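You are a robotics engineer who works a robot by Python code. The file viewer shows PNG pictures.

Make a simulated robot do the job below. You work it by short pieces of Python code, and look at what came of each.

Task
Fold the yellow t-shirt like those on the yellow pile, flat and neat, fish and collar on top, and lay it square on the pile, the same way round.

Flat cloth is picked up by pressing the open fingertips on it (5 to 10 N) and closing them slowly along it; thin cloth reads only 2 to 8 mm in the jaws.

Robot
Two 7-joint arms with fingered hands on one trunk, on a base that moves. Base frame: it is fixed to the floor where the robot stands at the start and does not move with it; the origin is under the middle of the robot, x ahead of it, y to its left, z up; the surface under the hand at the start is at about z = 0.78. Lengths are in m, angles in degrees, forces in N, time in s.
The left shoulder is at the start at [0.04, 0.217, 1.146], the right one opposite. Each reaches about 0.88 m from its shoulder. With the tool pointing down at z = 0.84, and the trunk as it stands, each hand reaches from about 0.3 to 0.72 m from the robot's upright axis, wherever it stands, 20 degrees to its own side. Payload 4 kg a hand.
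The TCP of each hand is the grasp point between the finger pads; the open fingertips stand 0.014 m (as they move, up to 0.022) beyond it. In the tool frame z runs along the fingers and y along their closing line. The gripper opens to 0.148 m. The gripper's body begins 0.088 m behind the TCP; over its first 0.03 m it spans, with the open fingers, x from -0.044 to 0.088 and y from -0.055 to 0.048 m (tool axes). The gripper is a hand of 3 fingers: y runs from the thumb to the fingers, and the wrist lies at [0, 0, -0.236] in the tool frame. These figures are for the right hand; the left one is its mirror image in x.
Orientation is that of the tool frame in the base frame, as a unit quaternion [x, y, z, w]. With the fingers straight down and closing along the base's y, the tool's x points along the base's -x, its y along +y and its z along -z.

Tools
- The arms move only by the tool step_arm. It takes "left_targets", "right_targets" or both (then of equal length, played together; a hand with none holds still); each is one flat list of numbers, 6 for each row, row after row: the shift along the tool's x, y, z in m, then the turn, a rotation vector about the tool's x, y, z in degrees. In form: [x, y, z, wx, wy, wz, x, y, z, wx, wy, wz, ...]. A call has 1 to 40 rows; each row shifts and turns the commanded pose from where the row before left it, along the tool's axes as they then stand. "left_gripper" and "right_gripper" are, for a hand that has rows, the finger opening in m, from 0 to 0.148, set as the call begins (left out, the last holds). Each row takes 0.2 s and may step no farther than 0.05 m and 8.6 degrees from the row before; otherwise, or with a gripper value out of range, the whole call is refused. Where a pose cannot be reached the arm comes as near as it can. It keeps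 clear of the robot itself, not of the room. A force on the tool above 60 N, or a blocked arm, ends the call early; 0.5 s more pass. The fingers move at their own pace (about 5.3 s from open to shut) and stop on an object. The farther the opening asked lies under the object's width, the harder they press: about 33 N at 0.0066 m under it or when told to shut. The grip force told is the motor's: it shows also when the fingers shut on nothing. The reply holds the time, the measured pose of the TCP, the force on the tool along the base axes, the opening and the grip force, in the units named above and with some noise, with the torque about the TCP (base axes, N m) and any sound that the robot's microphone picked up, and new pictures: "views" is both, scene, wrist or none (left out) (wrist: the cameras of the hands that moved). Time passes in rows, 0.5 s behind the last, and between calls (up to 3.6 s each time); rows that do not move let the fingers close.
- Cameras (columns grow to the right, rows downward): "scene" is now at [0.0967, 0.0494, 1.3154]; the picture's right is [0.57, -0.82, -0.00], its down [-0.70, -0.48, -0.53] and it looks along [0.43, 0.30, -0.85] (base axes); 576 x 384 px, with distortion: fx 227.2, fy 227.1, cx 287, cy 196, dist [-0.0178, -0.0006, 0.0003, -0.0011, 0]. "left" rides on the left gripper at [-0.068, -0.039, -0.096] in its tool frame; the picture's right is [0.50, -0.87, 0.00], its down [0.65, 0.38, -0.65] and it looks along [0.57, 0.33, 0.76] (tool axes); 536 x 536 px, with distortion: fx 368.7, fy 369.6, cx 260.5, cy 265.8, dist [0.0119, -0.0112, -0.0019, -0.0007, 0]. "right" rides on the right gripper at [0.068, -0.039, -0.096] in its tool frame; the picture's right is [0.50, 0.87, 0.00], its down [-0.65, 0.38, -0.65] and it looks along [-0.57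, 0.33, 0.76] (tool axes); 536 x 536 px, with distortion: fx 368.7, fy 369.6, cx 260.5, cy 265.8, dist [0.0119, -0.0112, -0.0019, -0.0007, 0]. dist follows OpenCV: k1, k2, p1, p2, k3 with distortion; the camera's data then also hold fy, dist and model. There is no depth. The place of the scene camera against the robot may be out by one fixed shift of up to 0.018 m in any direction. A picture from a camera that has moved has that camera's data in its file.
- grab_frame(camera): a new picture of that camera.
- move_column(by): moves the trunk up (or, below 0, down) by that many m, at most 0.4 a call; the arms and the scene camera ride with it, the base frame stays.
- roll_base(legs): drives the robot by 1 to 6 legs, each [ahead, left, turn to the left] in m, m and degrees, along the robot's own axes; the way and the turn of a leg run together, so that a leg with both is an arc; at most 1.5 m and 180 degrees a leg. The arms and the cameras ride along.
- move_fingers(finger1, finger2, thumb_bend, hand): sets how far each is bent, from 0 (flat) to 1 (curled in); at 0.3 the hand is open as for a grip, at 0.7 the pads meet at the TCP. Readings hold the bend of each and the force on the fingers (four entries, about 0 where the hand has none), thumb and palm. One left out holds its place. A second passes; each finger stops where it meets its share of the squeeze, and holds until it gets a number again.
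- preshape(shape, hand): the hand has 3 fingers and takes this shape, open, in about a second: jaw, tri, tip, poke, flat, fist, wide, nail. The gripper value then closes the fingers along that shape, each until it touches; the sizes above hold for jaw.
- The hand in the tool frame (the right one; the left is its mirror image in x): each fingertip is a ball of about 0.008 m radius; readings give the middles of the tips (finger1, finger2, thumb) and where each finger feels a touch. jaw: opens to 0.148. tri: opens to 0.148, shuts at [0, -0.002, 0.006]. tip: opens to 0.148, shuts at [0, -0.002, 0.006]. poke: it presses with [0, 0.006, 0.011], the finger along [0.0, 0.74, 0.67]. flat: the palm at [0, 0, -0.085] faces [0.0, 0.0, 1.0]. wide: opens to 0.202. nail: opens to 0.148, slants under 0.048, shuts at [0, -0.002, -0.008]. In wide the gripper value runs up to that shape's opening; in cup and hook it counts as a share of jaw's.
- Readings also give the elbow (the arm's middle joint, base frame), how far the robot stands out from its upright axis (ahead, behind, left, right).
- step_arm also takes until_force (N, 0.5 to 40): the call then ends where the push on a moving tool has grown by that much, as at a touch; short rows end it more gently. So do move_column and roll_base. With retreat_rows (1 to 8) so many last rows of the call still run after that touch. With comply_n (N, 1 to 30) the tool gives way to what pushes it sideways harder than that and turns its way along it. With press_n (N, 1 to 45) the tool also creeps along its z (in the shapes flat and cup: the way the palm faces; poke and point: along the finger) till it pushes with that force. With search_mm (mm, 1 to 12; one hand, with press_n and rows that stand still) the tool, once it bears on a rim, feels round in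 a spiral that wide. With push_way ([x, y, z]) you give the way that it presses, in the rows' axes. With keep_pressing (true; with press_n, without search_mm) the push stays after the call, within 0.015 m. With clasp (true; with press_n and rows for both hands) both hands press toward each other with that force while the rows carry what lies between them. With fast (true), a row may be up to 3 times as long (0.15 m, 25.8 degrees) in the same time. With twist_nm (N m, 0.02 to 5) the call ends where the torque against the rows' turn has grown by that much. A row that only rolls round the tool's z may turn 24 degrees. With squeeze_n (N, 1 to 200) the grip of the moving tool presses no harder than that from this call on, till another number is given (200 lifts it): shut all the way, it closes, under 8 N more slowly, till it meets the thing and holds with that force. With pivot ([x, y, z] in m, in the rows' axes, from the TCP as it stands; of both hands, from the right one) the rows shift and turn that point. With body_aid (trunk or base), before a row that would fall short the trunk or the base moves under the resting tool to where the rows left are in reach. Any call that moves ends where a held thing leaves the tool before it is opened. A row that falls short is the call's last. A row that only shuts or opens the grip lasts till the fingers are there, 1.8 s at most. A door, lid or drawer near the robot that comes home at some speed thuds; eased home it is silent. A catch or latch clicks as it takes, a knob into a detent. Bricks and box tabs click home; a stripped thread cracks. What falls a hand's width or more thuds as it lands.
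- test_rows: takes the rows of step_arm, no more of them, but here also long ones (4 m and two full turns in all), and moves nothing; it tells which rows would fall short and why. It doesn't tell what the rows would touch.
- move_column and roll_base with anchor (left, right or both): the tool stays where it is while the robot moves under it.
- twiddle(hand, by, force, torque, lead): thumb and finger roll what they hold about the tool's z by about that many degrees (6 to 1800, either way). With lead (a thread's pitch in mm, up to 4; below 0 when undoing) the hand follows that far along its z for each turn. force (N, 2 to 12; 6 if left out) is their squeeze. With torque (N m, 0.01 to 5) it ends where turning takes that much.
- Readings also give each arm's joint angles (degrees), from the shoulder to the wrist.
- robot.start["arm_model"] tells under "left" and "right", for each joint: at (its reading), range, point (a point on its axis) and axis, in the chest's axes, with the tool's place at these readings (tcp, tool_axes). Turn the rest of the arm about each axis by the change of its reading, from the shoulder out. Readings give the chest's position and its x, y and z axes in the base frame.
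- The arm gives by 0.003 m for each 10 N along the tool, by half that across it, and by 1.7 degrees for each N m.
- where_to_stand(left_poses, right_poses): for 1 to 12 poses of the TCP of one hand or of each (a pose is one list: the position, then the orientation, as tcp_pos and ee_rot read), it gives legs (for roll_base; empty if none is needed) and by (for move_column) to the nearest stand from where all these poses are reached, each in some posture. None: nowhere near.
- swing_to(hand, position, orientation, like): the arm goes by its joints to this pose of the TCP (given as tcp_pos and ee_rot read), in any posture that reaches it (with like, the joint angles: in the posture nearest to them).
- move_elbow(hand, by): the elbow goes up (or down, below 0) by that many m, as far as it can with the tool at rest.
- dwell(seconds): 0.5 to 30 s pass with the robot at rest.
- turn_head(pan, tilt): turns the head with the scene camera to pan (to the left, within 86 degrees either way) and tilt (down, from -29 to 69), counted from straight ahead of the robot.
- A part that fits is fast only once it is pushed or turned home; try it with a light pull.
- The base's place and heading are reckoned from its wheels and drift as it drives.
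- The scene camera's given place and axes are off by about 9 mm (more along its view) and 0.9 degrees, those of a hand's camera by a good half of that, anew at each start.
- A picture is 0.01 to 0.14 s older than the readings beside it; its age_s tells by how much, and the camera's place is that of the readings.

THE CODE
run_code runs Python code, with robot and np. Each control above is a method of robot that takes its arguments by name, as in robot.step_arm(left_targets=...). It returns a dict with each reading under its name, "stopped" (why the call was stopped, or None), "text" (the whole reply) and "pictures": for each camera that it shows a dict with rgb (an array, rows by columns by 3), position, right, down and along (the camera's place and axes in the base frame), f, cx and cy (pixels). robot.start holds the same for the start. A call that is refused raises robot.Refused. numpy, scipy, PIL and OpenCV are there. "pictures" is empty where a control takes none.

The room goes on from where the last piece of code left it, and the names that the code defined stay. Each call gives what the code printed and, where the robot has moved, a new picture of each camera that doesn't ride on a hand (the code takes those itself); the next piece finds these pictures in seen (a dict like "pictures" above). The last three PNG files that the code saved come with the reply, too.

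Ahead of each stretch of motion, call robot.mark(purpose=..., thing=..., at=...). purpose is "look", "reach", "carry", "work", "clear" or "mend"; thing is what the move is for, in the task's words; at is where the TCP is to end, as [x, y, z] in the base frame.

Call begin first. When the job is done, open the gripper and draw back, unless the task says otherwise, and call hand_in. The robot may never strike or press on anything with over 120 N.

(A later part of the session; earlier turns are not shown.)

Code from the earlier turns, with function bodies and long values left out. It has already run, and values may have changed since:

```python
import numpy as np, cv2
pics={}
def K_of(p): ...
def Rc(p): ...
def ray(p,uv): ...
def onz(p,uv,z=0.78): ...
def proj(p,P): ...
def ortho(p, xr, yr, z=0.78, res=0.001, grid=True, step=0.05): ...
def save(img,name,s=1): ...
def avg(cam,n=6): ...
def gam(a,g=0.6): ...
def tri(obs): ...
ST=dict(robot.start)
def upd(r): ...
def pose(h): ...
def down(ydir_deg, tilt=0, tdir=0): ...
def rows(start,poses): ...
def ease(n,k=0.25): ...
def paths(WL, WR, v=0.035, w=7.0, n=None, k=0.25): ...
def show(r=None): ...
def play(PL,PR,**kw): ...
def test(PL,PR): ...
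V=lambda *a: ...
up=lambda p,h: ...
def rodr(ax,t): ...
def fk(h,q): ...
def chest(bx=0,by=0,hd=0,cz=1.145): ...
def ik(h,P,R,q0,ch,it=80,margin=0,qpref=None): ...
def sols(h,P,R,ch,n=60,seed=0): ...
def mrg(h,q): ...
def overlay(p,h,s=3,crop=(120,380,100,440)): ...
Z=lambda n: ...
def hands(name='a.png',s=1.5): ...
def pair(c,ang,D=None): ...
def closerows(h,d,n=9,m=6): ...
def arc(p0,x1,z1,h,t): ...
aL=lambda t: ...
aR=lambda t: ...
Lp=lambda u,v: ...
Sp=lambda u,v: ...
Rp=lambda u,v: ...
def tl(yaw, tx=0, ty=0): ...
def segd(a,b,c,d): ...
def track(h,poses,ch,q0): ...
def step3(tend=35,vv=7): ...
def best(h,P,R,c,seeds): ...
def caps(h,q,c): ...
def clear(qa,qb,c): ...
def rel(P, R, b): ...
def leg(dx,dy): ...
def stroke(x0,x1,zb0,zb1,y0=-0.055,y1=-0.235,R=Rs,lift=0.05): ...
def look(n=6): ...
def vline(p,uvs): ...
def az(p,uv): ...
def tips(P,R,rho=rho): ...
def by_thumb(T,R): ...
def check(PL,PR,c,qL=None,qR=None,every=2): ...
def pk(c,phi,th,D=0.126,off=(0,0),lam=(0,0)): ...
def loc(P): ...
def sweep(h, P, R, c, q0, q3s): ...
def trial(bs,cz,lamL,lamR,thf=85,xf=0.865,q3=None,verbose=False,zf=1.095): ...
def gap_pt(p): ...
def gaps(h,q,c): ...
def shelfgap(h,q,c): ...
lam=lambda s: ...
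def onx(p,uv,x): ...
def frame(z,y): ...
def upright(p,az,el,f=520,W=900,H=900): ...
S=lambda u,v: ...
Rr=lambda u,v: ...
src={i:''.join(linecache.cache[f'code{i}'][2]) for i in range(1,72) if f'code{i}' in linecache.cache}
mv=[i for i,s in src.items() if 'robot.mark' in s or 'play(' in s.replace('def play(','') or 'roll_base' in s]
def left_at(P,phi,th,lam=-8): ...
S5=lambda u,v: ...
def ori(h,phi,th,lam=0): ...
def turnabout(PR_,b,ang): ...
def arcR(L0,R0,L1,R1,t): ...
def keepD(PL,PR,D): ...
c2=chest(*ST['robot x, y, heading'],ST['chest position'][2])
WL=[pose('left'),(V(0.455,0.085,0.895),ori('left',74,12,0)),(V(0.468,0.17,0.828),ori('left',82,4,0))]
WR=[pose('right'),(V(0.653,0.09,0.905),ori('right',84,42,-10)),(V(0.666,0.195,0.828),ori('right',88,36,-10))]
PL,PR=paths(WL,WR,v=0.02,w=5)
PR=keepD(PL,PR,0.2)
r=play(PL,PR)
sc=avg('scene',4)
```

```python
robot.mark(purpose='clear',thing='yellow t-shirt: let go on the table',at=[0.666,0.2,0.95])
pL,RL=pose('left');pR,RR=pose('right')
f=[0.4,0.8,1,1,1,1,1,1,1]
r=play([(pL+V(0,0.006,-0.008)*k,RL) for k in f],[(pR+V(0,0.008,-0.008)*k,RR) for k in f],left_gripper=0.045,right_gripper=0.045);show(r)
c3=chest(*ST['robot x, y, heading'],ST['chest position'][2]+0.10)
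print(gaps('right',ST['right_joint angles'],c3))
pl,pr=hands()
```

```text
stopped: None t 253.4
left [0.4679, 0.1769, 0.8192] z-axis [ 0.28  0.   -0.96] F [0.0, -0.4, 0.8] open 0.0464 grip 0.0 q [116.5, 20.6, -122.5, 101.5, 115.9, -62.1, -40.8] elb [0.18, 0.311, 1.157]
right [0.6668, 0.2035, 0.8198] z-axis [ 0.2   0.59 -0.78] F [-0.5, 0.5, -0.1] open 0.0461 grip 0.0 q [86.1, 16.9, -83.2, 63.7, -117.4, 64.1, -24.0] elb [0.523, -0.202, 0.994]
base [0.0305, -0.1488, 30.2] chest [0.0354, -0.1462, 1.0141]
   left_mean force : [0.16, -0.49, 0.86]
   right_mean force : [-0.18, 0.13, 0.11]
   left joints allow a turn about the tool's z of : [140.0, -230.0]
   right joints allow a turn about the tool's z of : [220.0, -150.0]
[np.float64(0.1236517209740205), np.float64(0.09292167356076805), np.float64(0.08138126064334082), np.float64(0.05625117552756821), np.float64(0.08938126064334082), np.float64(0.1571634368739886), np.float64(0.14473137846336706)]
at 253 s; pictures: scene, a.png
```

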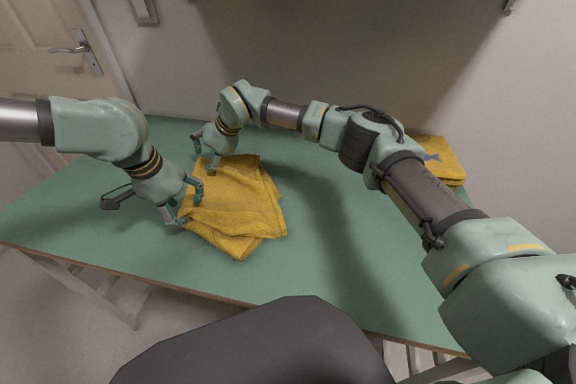

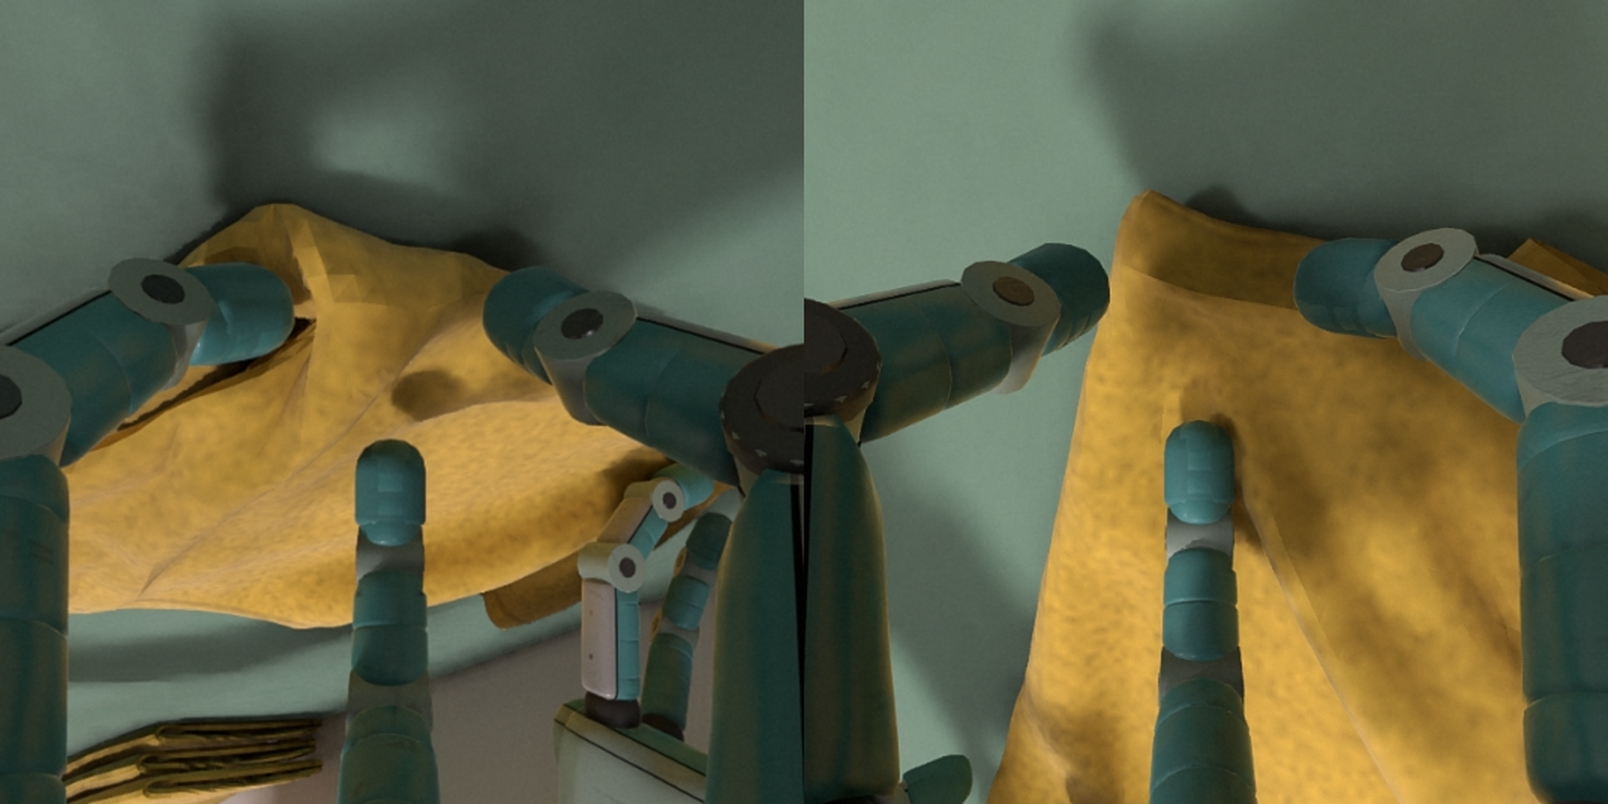

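```python
r=upd(robot.move_column(by=0.115));show(r)
sc=avg('scene',8);pl=avg('left',4);pr=avg('right',4)
pics['s28']=sc;pics['l28']=pl;pics['r28']=pr
save(ortho(sc,(0.30,0.82),(-0.16,0.30),z=0.79,res=0.0005,step=0.04),'a.png',1.1)
save(np.hstack([ortho(pl,(0.30,0.82),(-0.16,0.30),z=0.79,res=0.0006,step=0.04),ortho(pr,(0.30,0.82),(-0.16,0.30),z=0.79,res=0.0006,step=0.04)]),'b.png',1.1)
```

```text
stopped: None t 255.4
left [0.4684, 0.1771, 0.932] z-axis [ 0.27  0.   -0.96] F [0.0, 0.3, 0.2] open 0.0462 grip 0.1 q [116.5, 20.4, -122.7, 101.5, 115.8, -61.8, -40.8] elb [0.181, 0.31, 1.271]
right [0.6674, 0.2038, 0.9324] z-axis [ 0.2   0.59 -0.78] F [0.8, 0.0, -0.2] open 0.0461 grip 0.1 q [86.2, 16.9, -83.7, 63.6, -116.9, 63.7, -23.9] elb [0.523, -0.202, 1.109]
base [0.0305, -0.1488, 30.2] chest [0.036, -0.1458, 1.1283]
at 255 s; pictures: scene, a.png, b.png
```

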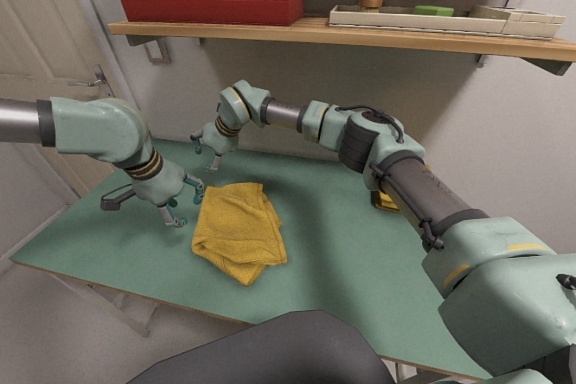

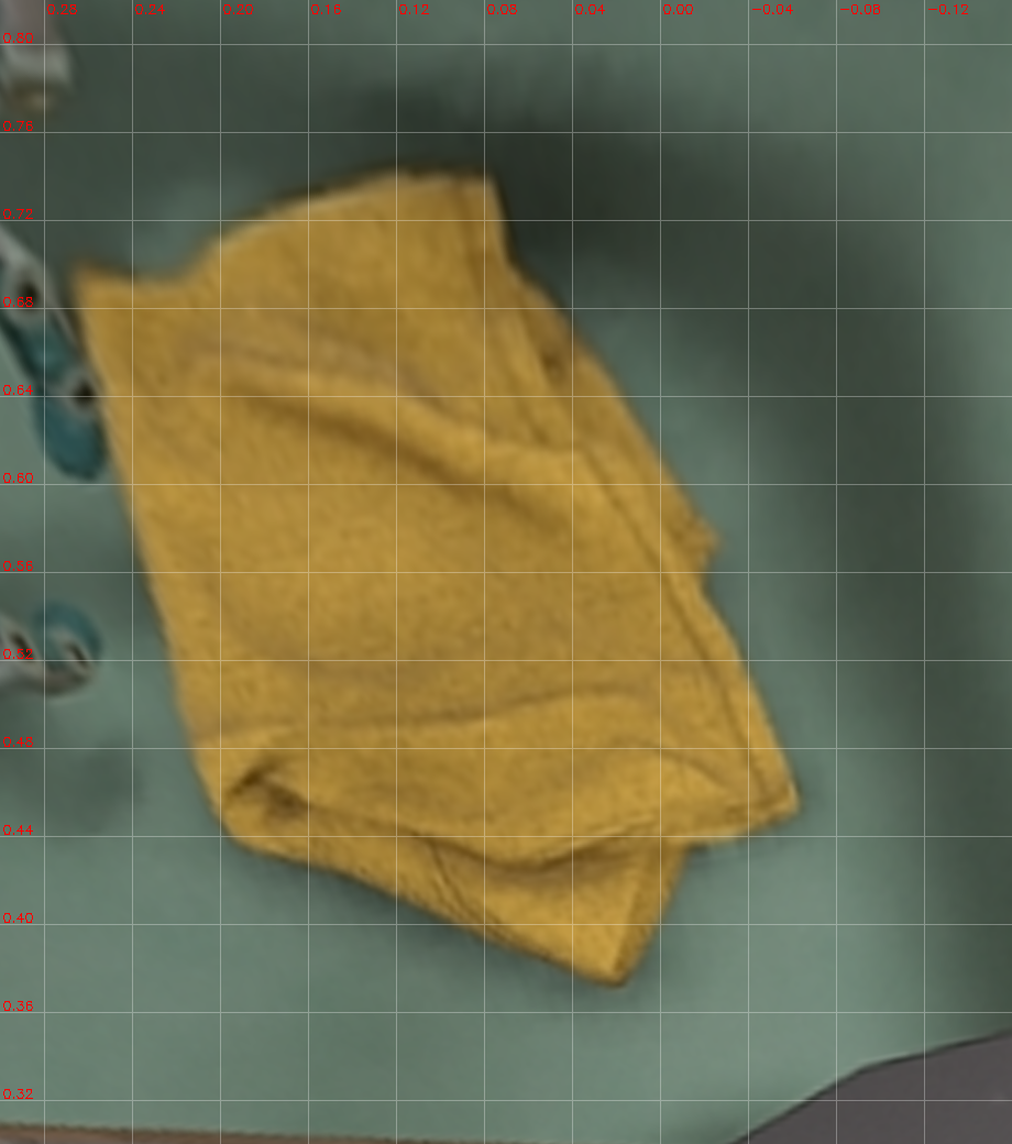

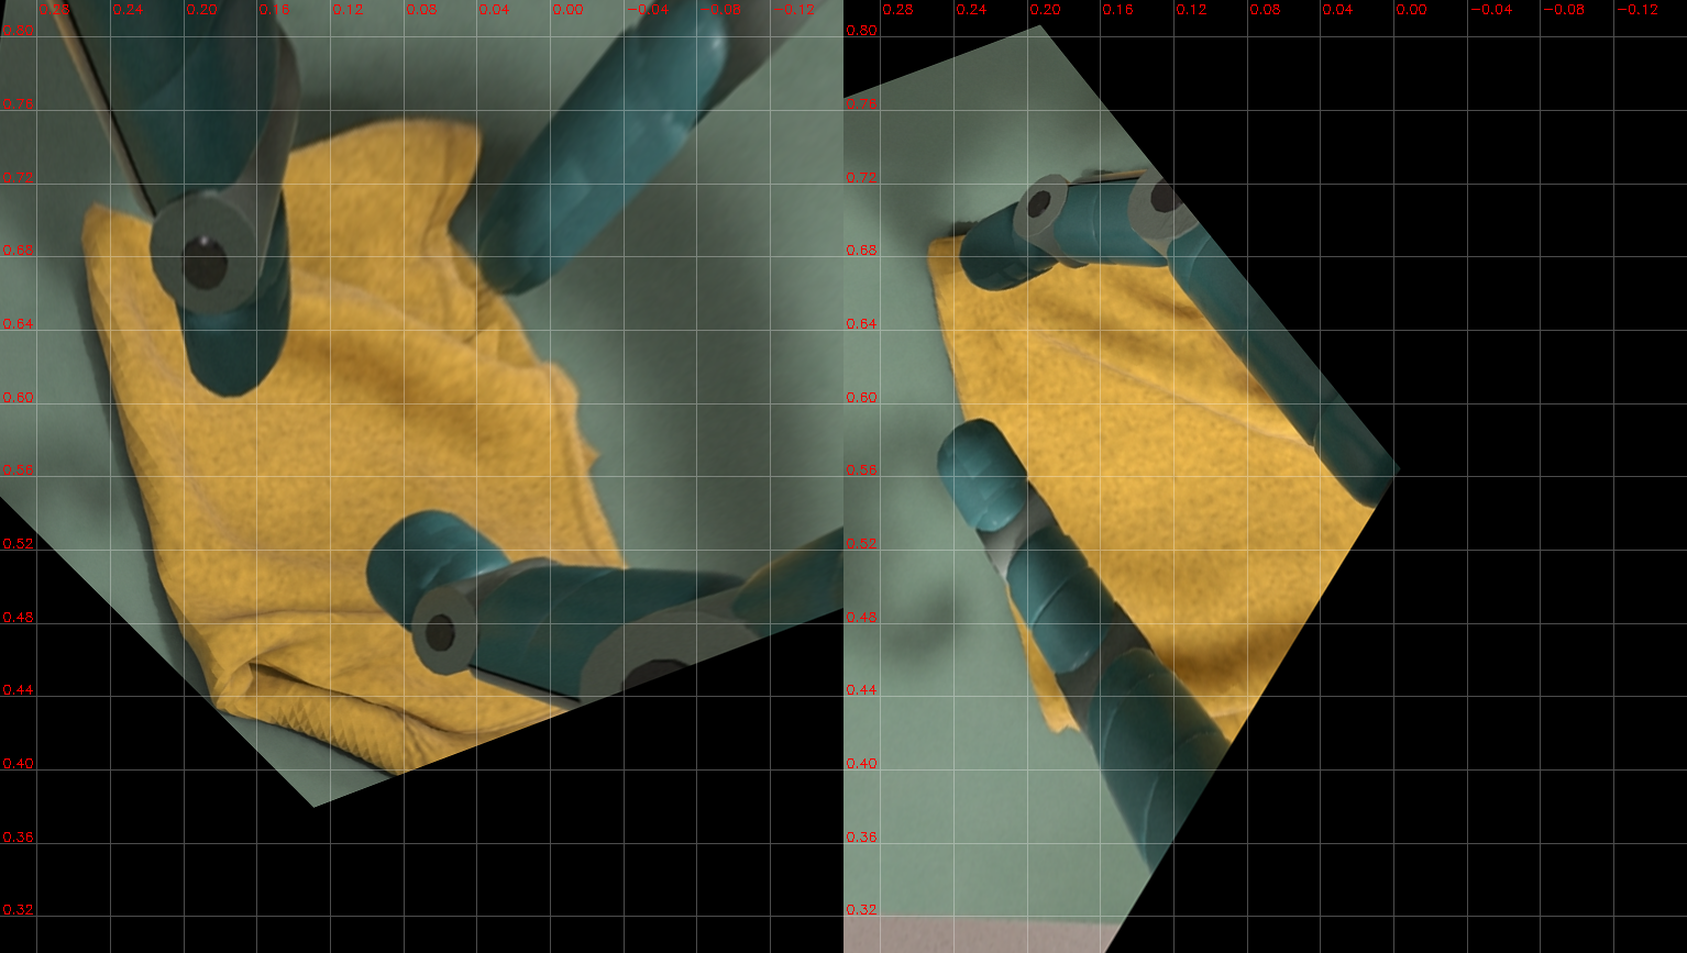

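```python
for i in range(31,46):
    if i in src and i in mv: print('-----',i);print(src[i][:1000])
save(ortho(pics['s10'],(0.44,0.80),(-0.28,0.32),z=0.787,res=0.0006,step=0.04),'a.png')
save(ortho(pics['s6'],(0.28,0.82),(-0.36,0.36),z=0.785,res=0.0007,step=0.04),'b.png')
save(ortho(pics['s1'],(0.34,0.98),(-0.2,0.55),z=0.783,res=0.0007,step=0.04),'c.png')
```

```text
----- 31

robot.mark(purpose='work',thing='yellow t-shirt: fold the second side over the back',at=[0.648,-0.125,0.822])
WL=[pose('left'),(V(0.548,0.224,0.838),down(180,8,180)),(V(0.567,0.224,0.832),down(180,11,180)),(V(0.579,0.224,0.823),down(180,13,180)),(V(0.584,0.224,0.815),down(180,15,180))]
WR=[pose('right'),(V(0.55,-0.122,0.886),down(135,2,180)),(V(0.60,-0.125,0.868),down(135,5,180)),(V(0.635,-0.125,0.840),down(135,8,180)),(V(0.648,-0.125,0.823),down(135,10,180))]
PL,PR=paths(WL,WR,v=0.02)
r=play(PL,PR);show(r)
sc=avg('scene',4);save(sc['rgb'][120:240,170:400],'b.png',6)
save(ortho(sc,(0.48,0.80),(-0.28,0.32),z=0.787,res=0.0005,step=0.02),'c.png')
pl8,pr8=hands()

----- 32

robot.mark(purpose='mend',thing='yellow t-shirt: shoulder corner of the second fold',at=[0.44,-0.114,0.83])
WL=[pose('left'),(V(0.565,0.224,0.834),down(180,10,180)),(V(0.545,0.225,0.839),down(180,7,180)),(V(0.528,0.225,0.834),down(180,5,180)),(V(0.514,0.225,0.824),down(180,3,180))]
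WR=[pose('right'),(V(0.605,-0.12,0.88),down(135,5,180)),(V(0.545,-0.116,0.902),down(135)),(V(0.48,-0.114,0.878),down(135)),(V(0.436,-0.114,0.828),down(135))]
PL,PR=paths(WL,WR,v=0.024)
r=play(PL,PR);show(r)
sc=avg('scene',4);save(sc['rgb'][120:280,170:400],'b.png',6)
pl8,pr8=hands()

----- 33

robot.mark(purpose='work',thing='yellow t-shirt: fold the second side over the back',at=[0.648,-0.122,0.823])
WL=[pose('left'),(V(0.528,0.225,0.832),down(180,5,180)),(V(0.548,0.224,0.836),down(180,8,180)),(V(0.567,0.224,0.831),down(180,11,180)),(V(0.581,0.224,0.820),down(180,14,180))]
WR=[pose('right'),(V(0.49,-0.114,0.870),down(135)),(V(0.55,-0.116,0.886),down(135,2,180)),(V(0.602,-0.119,0.872),down(135,5,180)),(V(0.638,-0.122,0.836),down(135,9,180))]
PL,PR=paths(WL,WR,v=0.02)
r=play(PL,PR);show(r)
sc=avg('scene',4);save(sc['rgb'][120:240,170:400],'b.png',6)
save(ortho(sc,(0.48,0.80),(-0.28,0.32),z=0.787,res=0.0005,step=0.02),'c.png')
pl8,pr8=hands()

----- 34

PL,PR=paths([pose('left'),(V(0.586,0.224,0.813),down(180,15,180))],[pose('right'),(V(0.668,-0.129,0.827),down(135,12,180))],n=4)
r=play(PL,PR);show(r)
sc=avg('scene',4);save(sc['rgb'][120:240,170:400],'b.png',6)
save(ortho(sc,(0.48,0.80),(-0.28,0.32),z=0.787,res=0.0005,step=0.02),'c.png')
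pl8,pr8=hands()

----- 35

robot.mark(purpose='clear',thing='yellow t-shirt: let go of the second fold',at=[0.668,-0.129,0.83])
r=upd(robot.step_arm(left_targets=Z(8),right_targets=Z(8),left_gripper=0.04,right_gripper=0.04));show(r)
sc=avg('scene',4);save(sc['rgb'][120:240,170:400],'b.png',6)
save(ortho(sc,(0.48,0.80),(-0.28,0.32),z=0.787,res=0.0005,step=0.02),'c.png')
pl8,pr8=hands()

----- 36

robot.mark(purpose='work',thing='yellow t-shirt: brush the flap corner and sleeve tip flat',at=[0.73,-0.10,0.86])
WL=[pose('left'),(V(0.607,0.222,0.812),down(180,8,180)),(V(0.640,0.222,0.813),down(180,0)),(V(0.660,0.222,0.822),down(180,0)),(V(0.662,0.222,0.862),down(180))]
WR=[pose('right'),(V(0.672,-0.108,0.821),down(135,5,180)),(V(0.705,-0.098,0.819),down(135,3,0)),(V(0.735,-0.094,0.823),down(135,9,0)),(V(0.73,-0.094,0.866),down(135,9,0))]
PL,PR=paths(WL,WR,v=0.014)
test(PL,PR)
r=play(PL,PR);show(r)
sc=avg('scene',4);save(sc['rgb'][120:240,170:400],'b.png',6)
save(ortho(sc,(0.48,0.80),(-0.28,0.32),z=0.787,res=0.0005,step=0.02),'c.png')
pl8,pr8=hands()

----- 41

d=V(0.82,0.57,0);M=V(0.642,-0.078,0)
Rb=down(215,20,35)
WR=[pose('right'),(M-0.006*d+V(0,0,0.862),Rb),(M-0.008*d+V(0,0,0.83),Rb)]
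_,PR=paths(None,WR,v=0.03);test(None,PR)
robot.mark(purpose='mend',thing='yellow t-shirt: turned-back cuff of the folded sleeve',at=[0.696,-0.041,0.82])
r=play(None,PR);show(r)
a=avg('right',3);sc=avg('scene',4)
save(a['rgb'],'a.png',2);save(sc['rgb'][110:240,240:400],'b.png',7)

----- 42

WR=[pose('right'),(M-0.007*d+V(0,0,0.8135),Rb),(M+0.02*d+V(0,0,0.8135),Rb),(M+0.05*d+V(0,0,0.815),Rb),(M+0.072*d+V(0,0,0.818),Rb),(M+0.085*d+V(0,0,0.862),Rb)]
_,PR=paths(None,WR,v=0.011,k=0.15);print(len(PR))
r=play(None,PR);show(r)
sc=avg('scene',4);save(sc['rgb'][120:240,170:400],'b.png',6)
pl8,pr8=hands()
save(pl8['rgb'][380:536,320:536],'c.png',5)

----- 45

robot.mark(purpose='reach',thing='yellow t-shirt: hem corners for the half fold',at=[0.575,0.227,0.80])
RL3=tl(270,3,0)
PL,_=paths([pose('left'),(V(.575,.227,.862),RL3)],None,v=0.03)
r=play(PL,None)
r=upd(robot.roll_base(legs=[[-0.009,0.094,0],[0,0,27.7]],anchor='both'));show(r)
r=upd(robot.turn_head(pan=-20,tilt=50))
sc=avg('scene',4);save(sc['rgb'],'b.png',2.5)
pl8,pr8=hands()
save(ortho(pl8,(0.50,0.78),(0.0,0.32),z=0.79,res=0.0004,step=0.02),'c.png')
at 255 s; pictures: a.png, b.png, c.png
```

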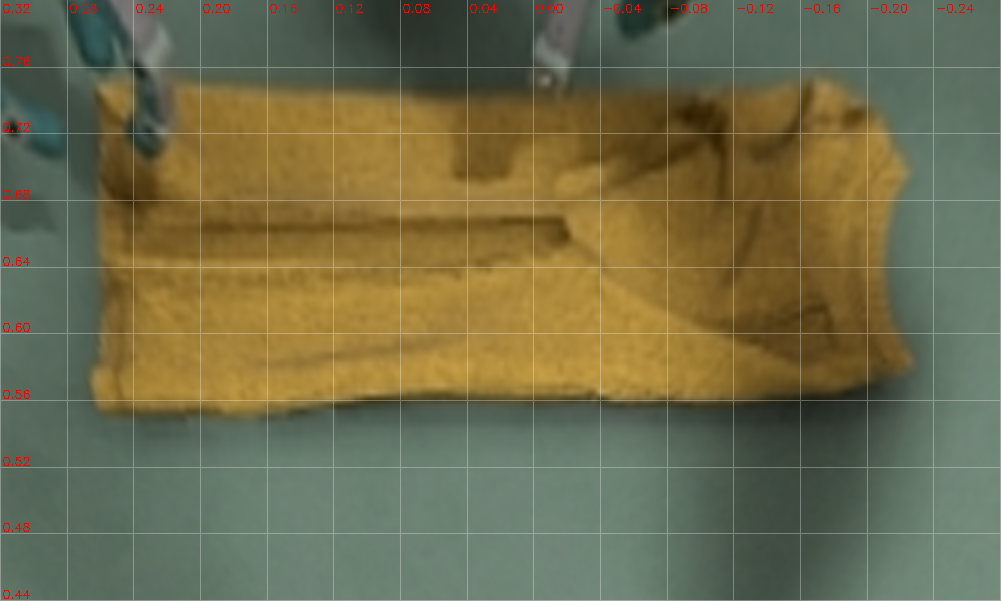

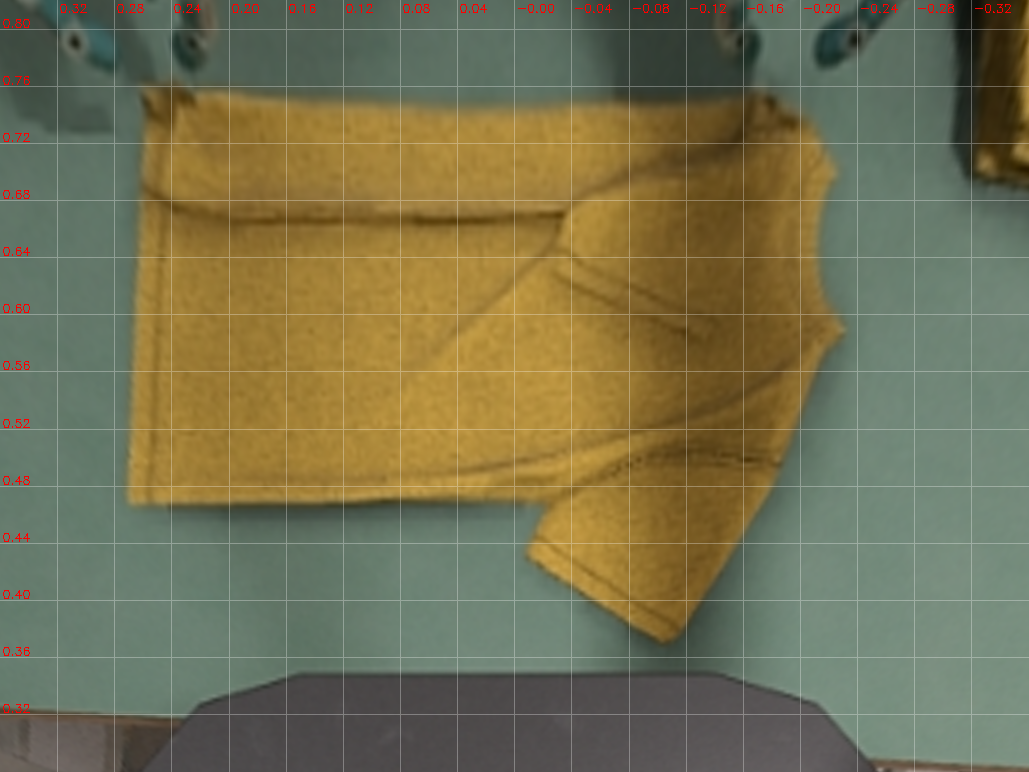

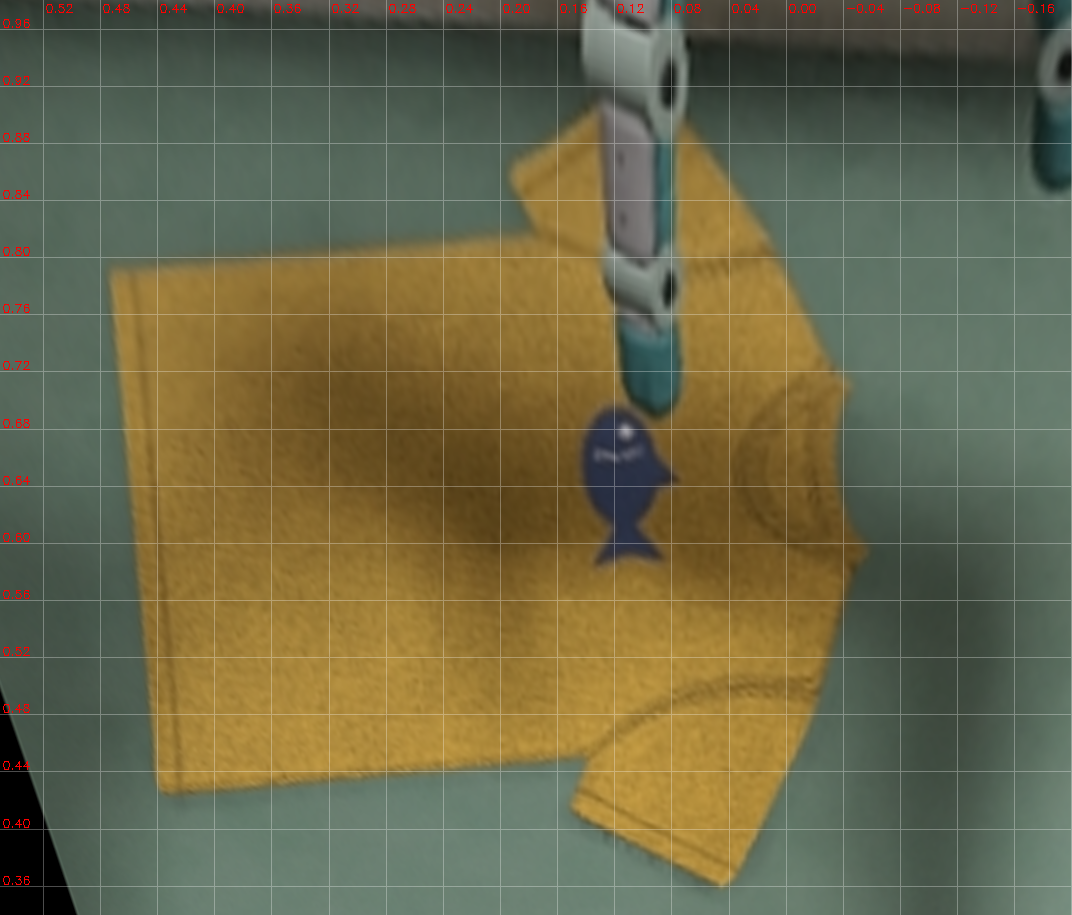

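```python
c2=chest(*ST['robot x, y, heading'],ST['chest position'][2])
RLa=tl(262,3,0);RRa=tl(280,12,26)
WL=[pose('left'),(V(0.466,-0.04,0.875),RLa)];WR=[pose('right'),(V(0.708,0.055,0.868),RRa)]
PL,PR=paths(WL,WR,v=0.035,w=6);q2=check(PL,PR,c2,every=3);test(PL,PR)
robot.mark(purpose='reach',thing='yellow t-shirt: hem corners, to open the half fold',at=[0.725,0.09,0.80])
r=play(PL,PR,left_gripper=0.04,right_gripper=0.04);show(r)
sc=avg('scene',6);pl=avg('left',4);pr=avg('right',5)
pics['s29']=sc;pics['l29']=pl;pics['r29']=pr
save(np.hstack([pl['rgb'],gam(pr['rgb'],0.8)]),'a.png',1.6)
save(np.hstack([ortho(pl,(0.38,0.58),(-0.12,0.08),z=0.786,res=0.00025,step=0.02),ortho(pr,(0.62,0.82),(0.0,0.20),z=0.79,res=0.00025,step=0.02)]),'b.png',1)
```

```text
0 [0.569 0.178 0.928] e 0.000 0.000 shelf 0.206 0.050 arm 0.090 [ 116   19 -123  101  116  -62  -39] [  86   17  -84   63 -116   64  -27]
3 [0.577 0.099 0.902] e 0.000 0.000 shelf 0.187 0.060 arm 0.076 [ 115    5 -123   98  122  -62  -29] [  85   24  -87   68 -115   66  -36]
6 [0.586 0.02  0.876] e 0.000 0.000 shelf 0.171 0.076 arm 0.064 [ 112   -9 -121   91  130  -65  -23] [  85   31  -90   71 -114   67  -46]
7 [0.587 0.007 0.871] e 0.000 0.000 shelf 0.169 0.079 arm 0.063 [ 112  -11 -121   89  131  -66  -23] [  85   32  -91   72 -114   67  -48]
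every row is in reach
stopped: None t 257.7
left [0.4657, -0.0407, 0.8768] z-axis [ 0.05 -0.   -1.  ] F [-0.2, 0.1, -0.1] open 0.0398 grip 0.1 q [112.3, -10.6, -120.2, 89.7, 131.2, -66.3, -21.9] elb [0.29, 0.147, 1.249]
right [0.7072, 0.0546, 0.869] z-axis [ 0.18  0.43 -0.88] F [-0.2, 0.3, 0.3] open 0.0396 grip 0.1 q [85.6, 32.6, -90.9, 73.1, -113.7, 67.9, -46.8] elb [0.54, -0.3, 1.103]
base [0.0305, -0.1488, 30.2] chest [0.0366, -0.1475, 1.1278]
   left joints allow a turn about the tool's z of : [170.0, -80.0]
   right joints allow a turn about the tool's z of : [240.0, -120.0]
at 258 s; pictures: scene, a.png, b.png
```

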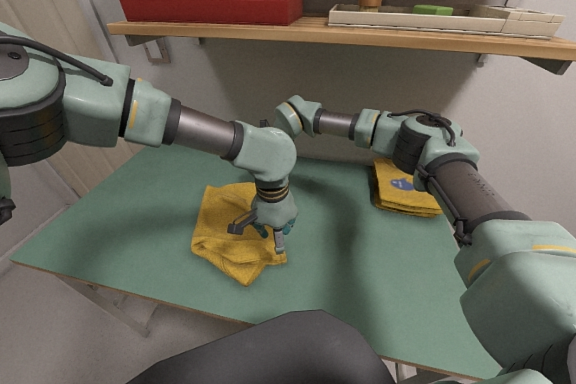

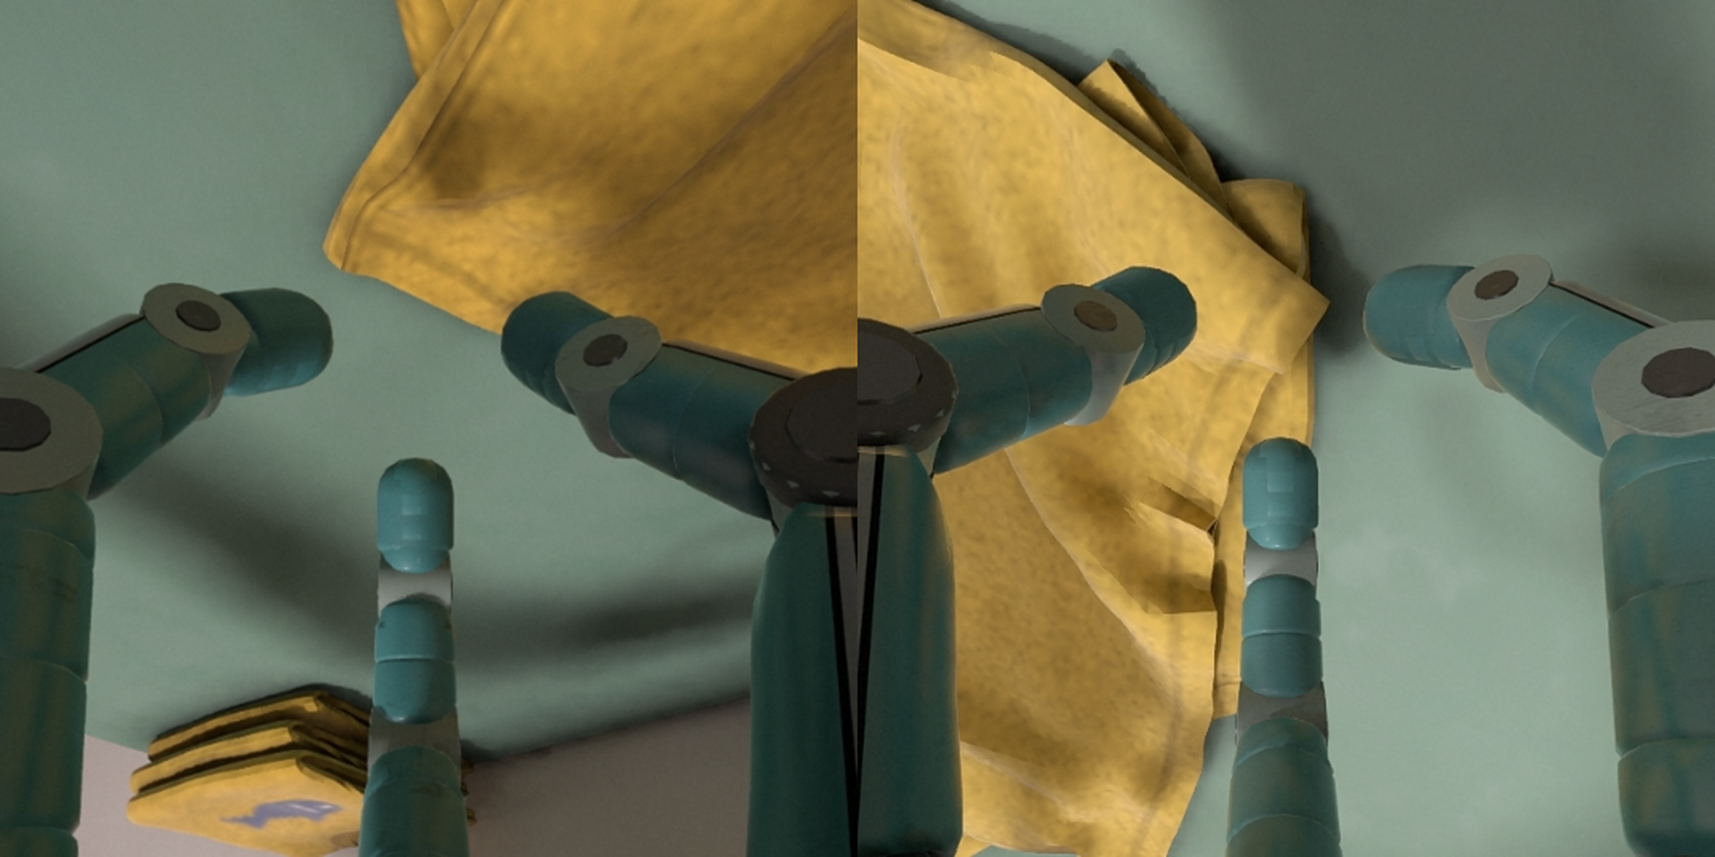

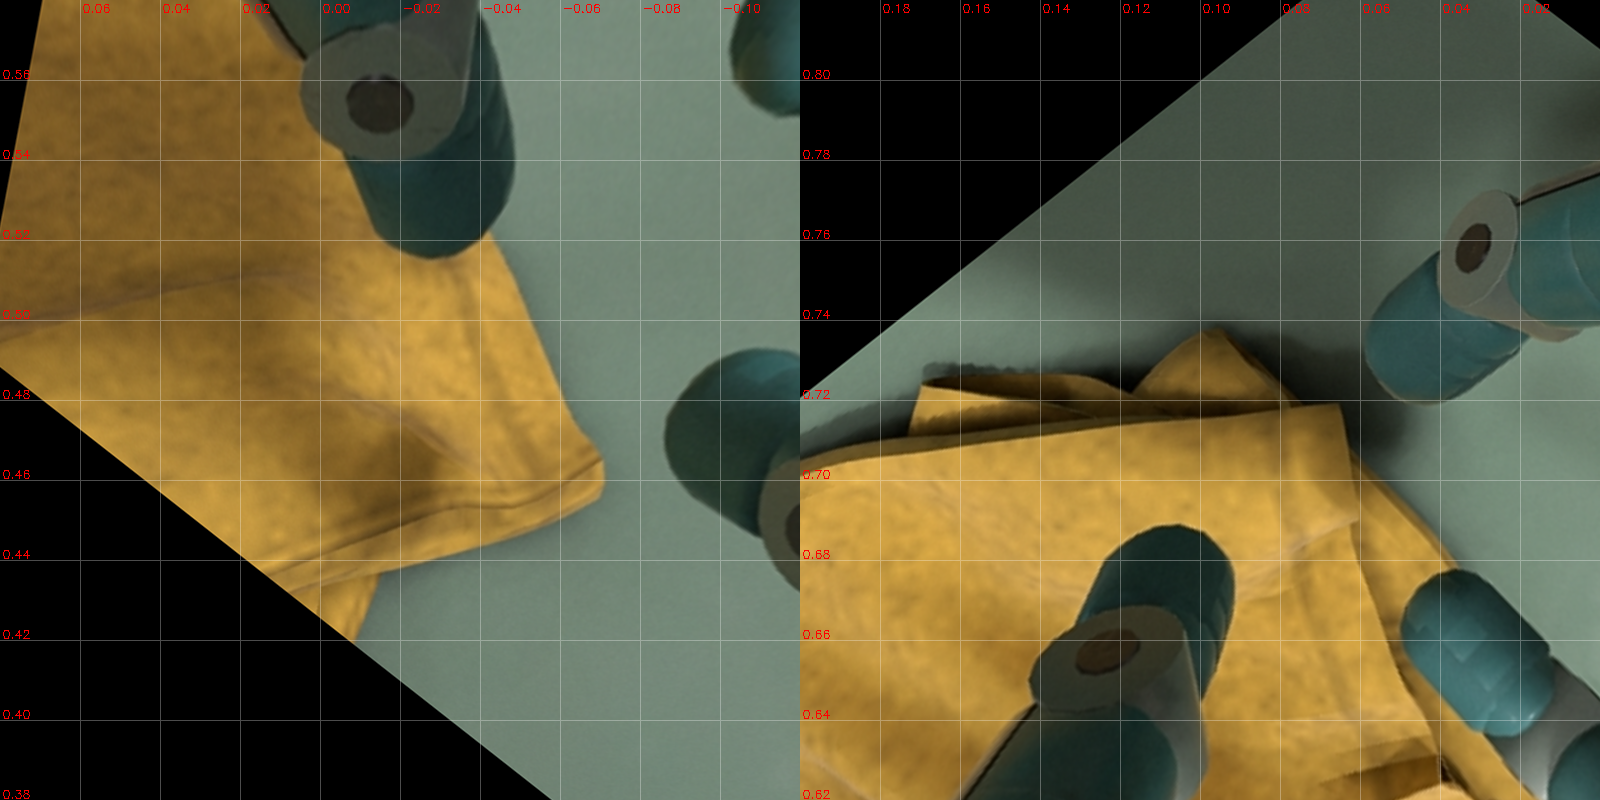

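```python
P_=lambda p,x,y,z=0.79:tuple(proj(p,[[x,y,z]])[0])
print('far corner',tri([(pr,P_(pr,0.719,0.0655)),(pics['l28'],P_(pics['l28'],0.7505,0.038)),(pics['s28'],P_(pics['s28'],0.739,0.077))]))
print('far corner 2v',tri([(pr,P_(pr,0.719,0.0655)),(pics['l28'],P_(pics['l28'],0.7505,0.038))]))
print('kink',tri([(pr,P_(pr,0.690,0.0605)),(pics['l28'],P_(pics['l28'],0.695,0.056))]))
print('near corner',tri([(pl,P_(pl,0.46,-0.071,0.786)),(pics['s28'],P_(pics['s28'],0.455,-0.063))]))
print(pr['position'],pics['l28']['position'])
save(gam(pr['rgb'][20:330,120:400],0.75),'a.png',4)
u=proj(pics['l28'],[[0.72,0.07,0.8]])[0].astype(int);save(gam(pics['l28']['rgb'][u[1]-60:u[1]+60,u[0]-70:u[0]+70],0.75),'b.png',8)
```

```text
far corner (array([0.71702231, 0.06363793, 0.81154499]), [array([-5.8,  9. ]), array([ 5.9, -2.3]), array([ 1.7, -0.1])])
far corner 2v (array([0.71938039, 0.06010081, 0.81006629]), [array([ 3.4, 10.3]), array([ 4.3, -1.4])])
kink (array([0.69052018, 0.05959295, 0.79338276]), [array([0.6, 1.6]), array([ 0.8, -0.3])])
near corner (array([ 0.45364225, -0.0646227 ,  0.79750827]), [array([-1.5, -5.5]), array([ 0.5, -0.9])])
[0.7455 0.0565 0.9872] [0.3873 0.2294 1.0092]
at 258 s; pictures: a.png, b.png
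```

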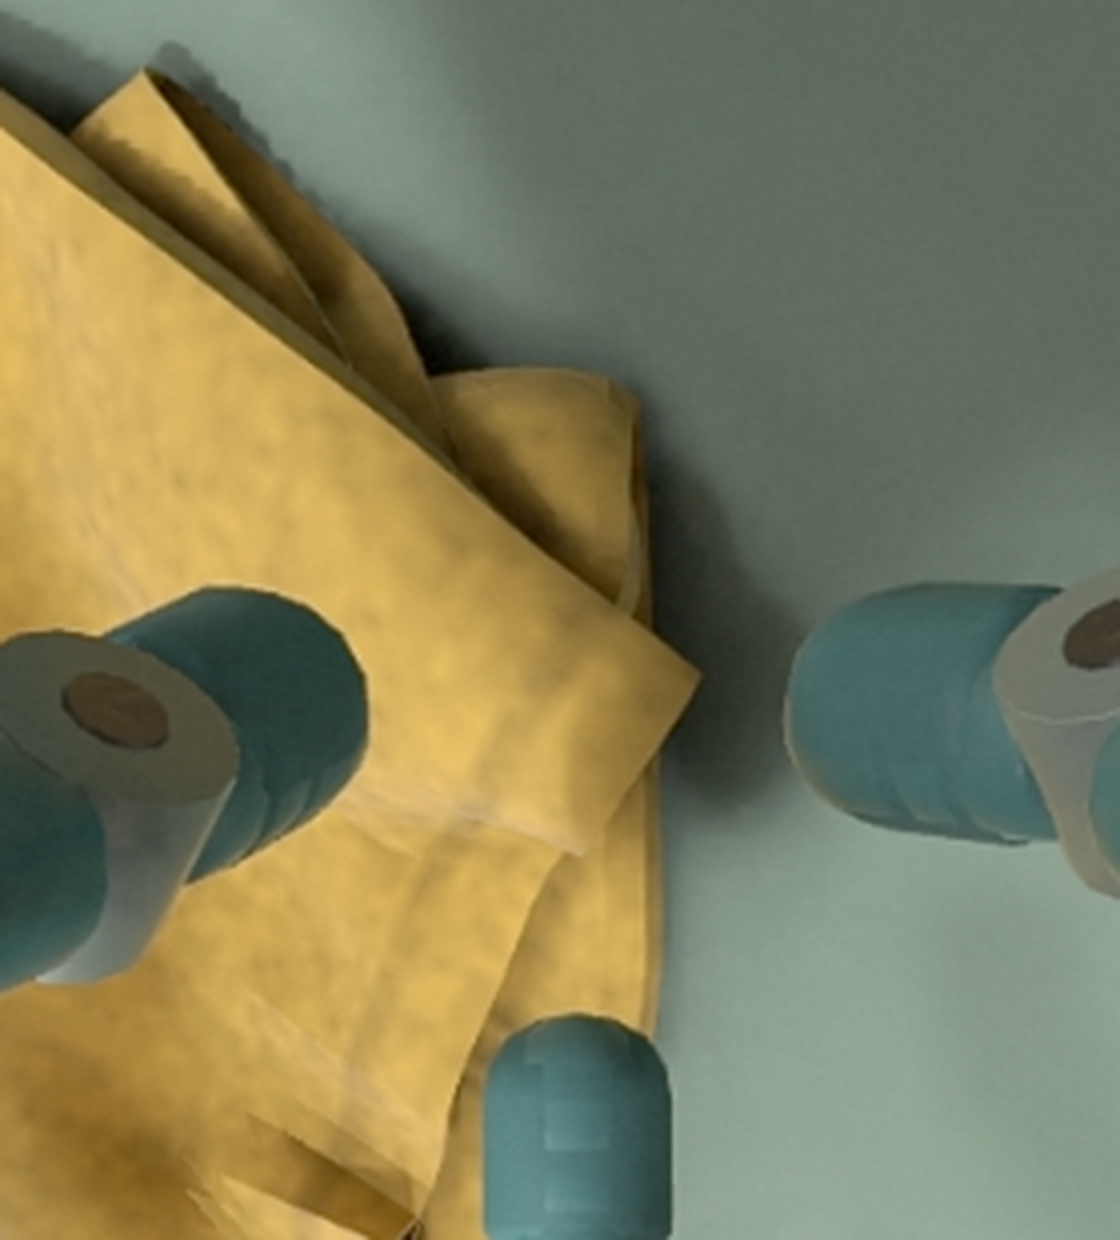

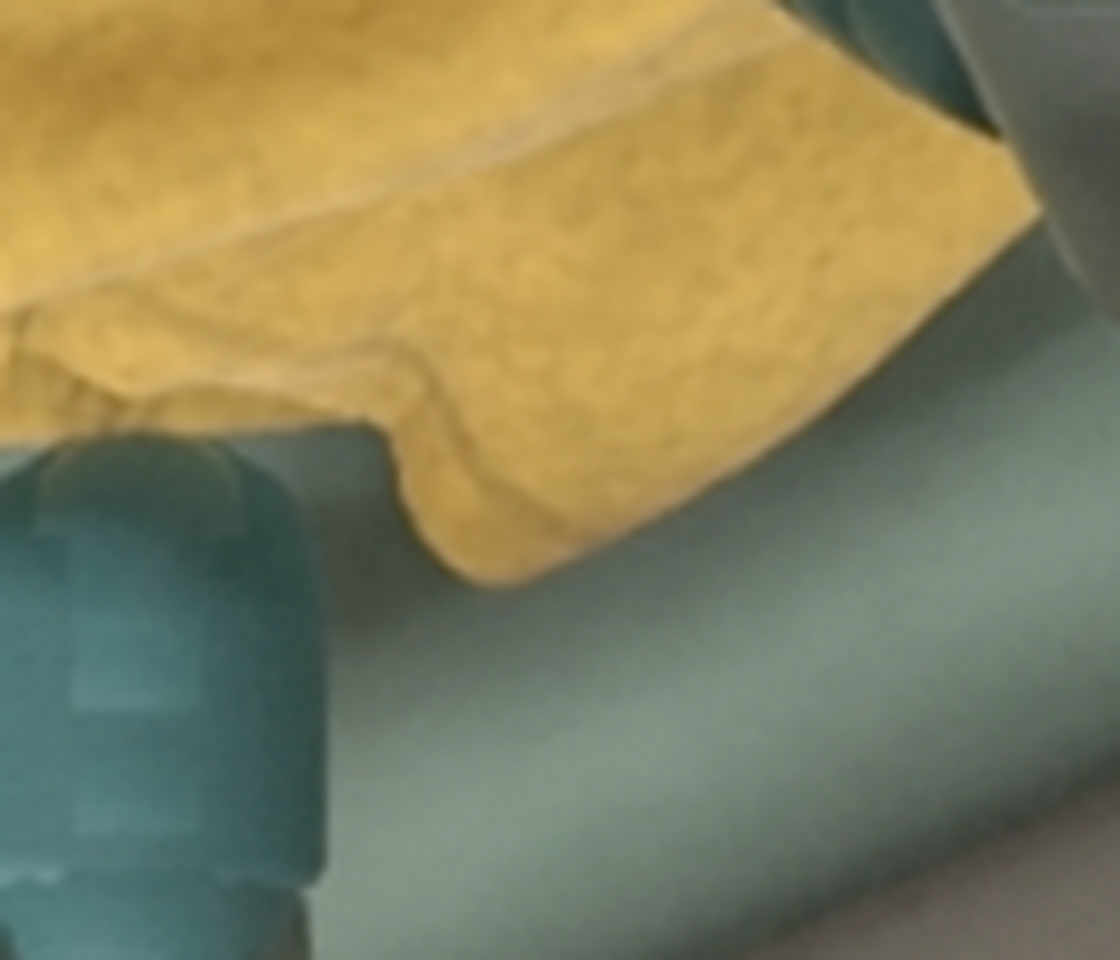

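```python
RRb=tl(280,1,18);Cv=V(0.708,0.076,0.8015);GR=Cv-RRb.apply([0,0,.006]);print(tips(GR,RRb,0.028).round(3))
GL=V(0.466,-0.053,0.802)
PL,PR=paths([pose('left'),(up(GL,0.025),RLa),(GL,RLa)],[pose('right'),(up(GR,0.025)+V(0.002,-0.005,0),RRb),(GR,RRb)],n=6,k=0.35)
test(PL,PR)
r=play(PL,PR);show(r)
a=avg('right',1)
r=upd(robot.step_arm(right_targets=Z(9),right_gripper=0.0));print(ST['right_fingertips'],ST['right_contact_force'])
r=upd(robot.step_arm(left_targets=Z(4),press_n=7))
r=upd(robot.step_arm(left_targets=closerows('left',V(0.003,0.008,0)),press_n=7,left_gripper=0.0));show(r);print(ST['left_fingertips'])
pl=avg('left',2);pr=avg('right',3);save(np.hstack([pl['rgb'],gam(a['rgb'],0.8),gam(pr['rgb'],0.8)]),'a.png',1.2)
```

```text
[[0.734 0.067 0.799]
 [0.687 0.059 0.796]
 [0.703 0.102 0.81 ]]
every row is in reach
stopped: None t 260.6
left [0.4662, -0.0526, 0.802] z-axis [ 0.05  0.01 -1.  ] F [0.3, 0.2, 0.7] open 0.0398 grip 0.0 q [100.7, -12.6, -120.5, 86.7, 118.9, -67.3, -15.6] elb [0.309, 0.143, 1.179]
right [0.7087, 0.0749, 0.8078] z-axis [ 0.02  0.31 -0.95] F [0.7, 0.0, 0.8] open 0.0396 grip 0.1 q [82.4, 18.7, -92.9, 45.2, -103.8, 76.8, -67.2] elb [0.523, -0.214, 1.08]
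base [0.0305, -0.1488, 30.2] chest [0.0367, -0.1472, 1.1279]
   left joints allow a turn about the tool's z of : [170.0, -100.0]
   right joints allow a turn about the tool's z of : [250.0, -100.0]
[[0.0071, 0.0043, 0.0071], [-0.0082, 0.0034, 0.0073], [0.0002, -0.009, 0.007]] [0.4, 0.2, 0.6]
stopped: None t 268.2
left [0.4697, -0.045, 0.7952] z-axis [ 0.06  0.01 -1.  ] F [0.3, -0.3, 2.4] open 0.0134 grip 32.6 q [99.6, -11.9, -120.8, 85.8, 118.2, -67.3, -16.8] elb [0.308, 0.148, 1.172]
right [0.7083, 0.0747, 0.8077] z-axis [ 0.02  0.31 -0.95] F [0.3, 0.6, 0.6] open 0.0 grip 32.7 q [82.3, 18.7, -92.9, 45.3, -103.8, 76.7, -67.2] elb [0.524, -0.214, 1.0801]
base [0.0305, -0.1488, 30.2] chest [0.0364, -0.1473, 1.1279]
   left_mean force : [-1.18, -1.9, 5.95]
   right_mean force : [0.37, 0.4, 0.69]
   left joints allow a turn about the tool's z of : [170.0, -110.0]
[[-0.008, -0.0017, 0.0051], [0.0062, -0.0012, 0.0051], [-0.0007, -0.0156, 0.0015]]
at 268 s; pictures: scene, a.png
```

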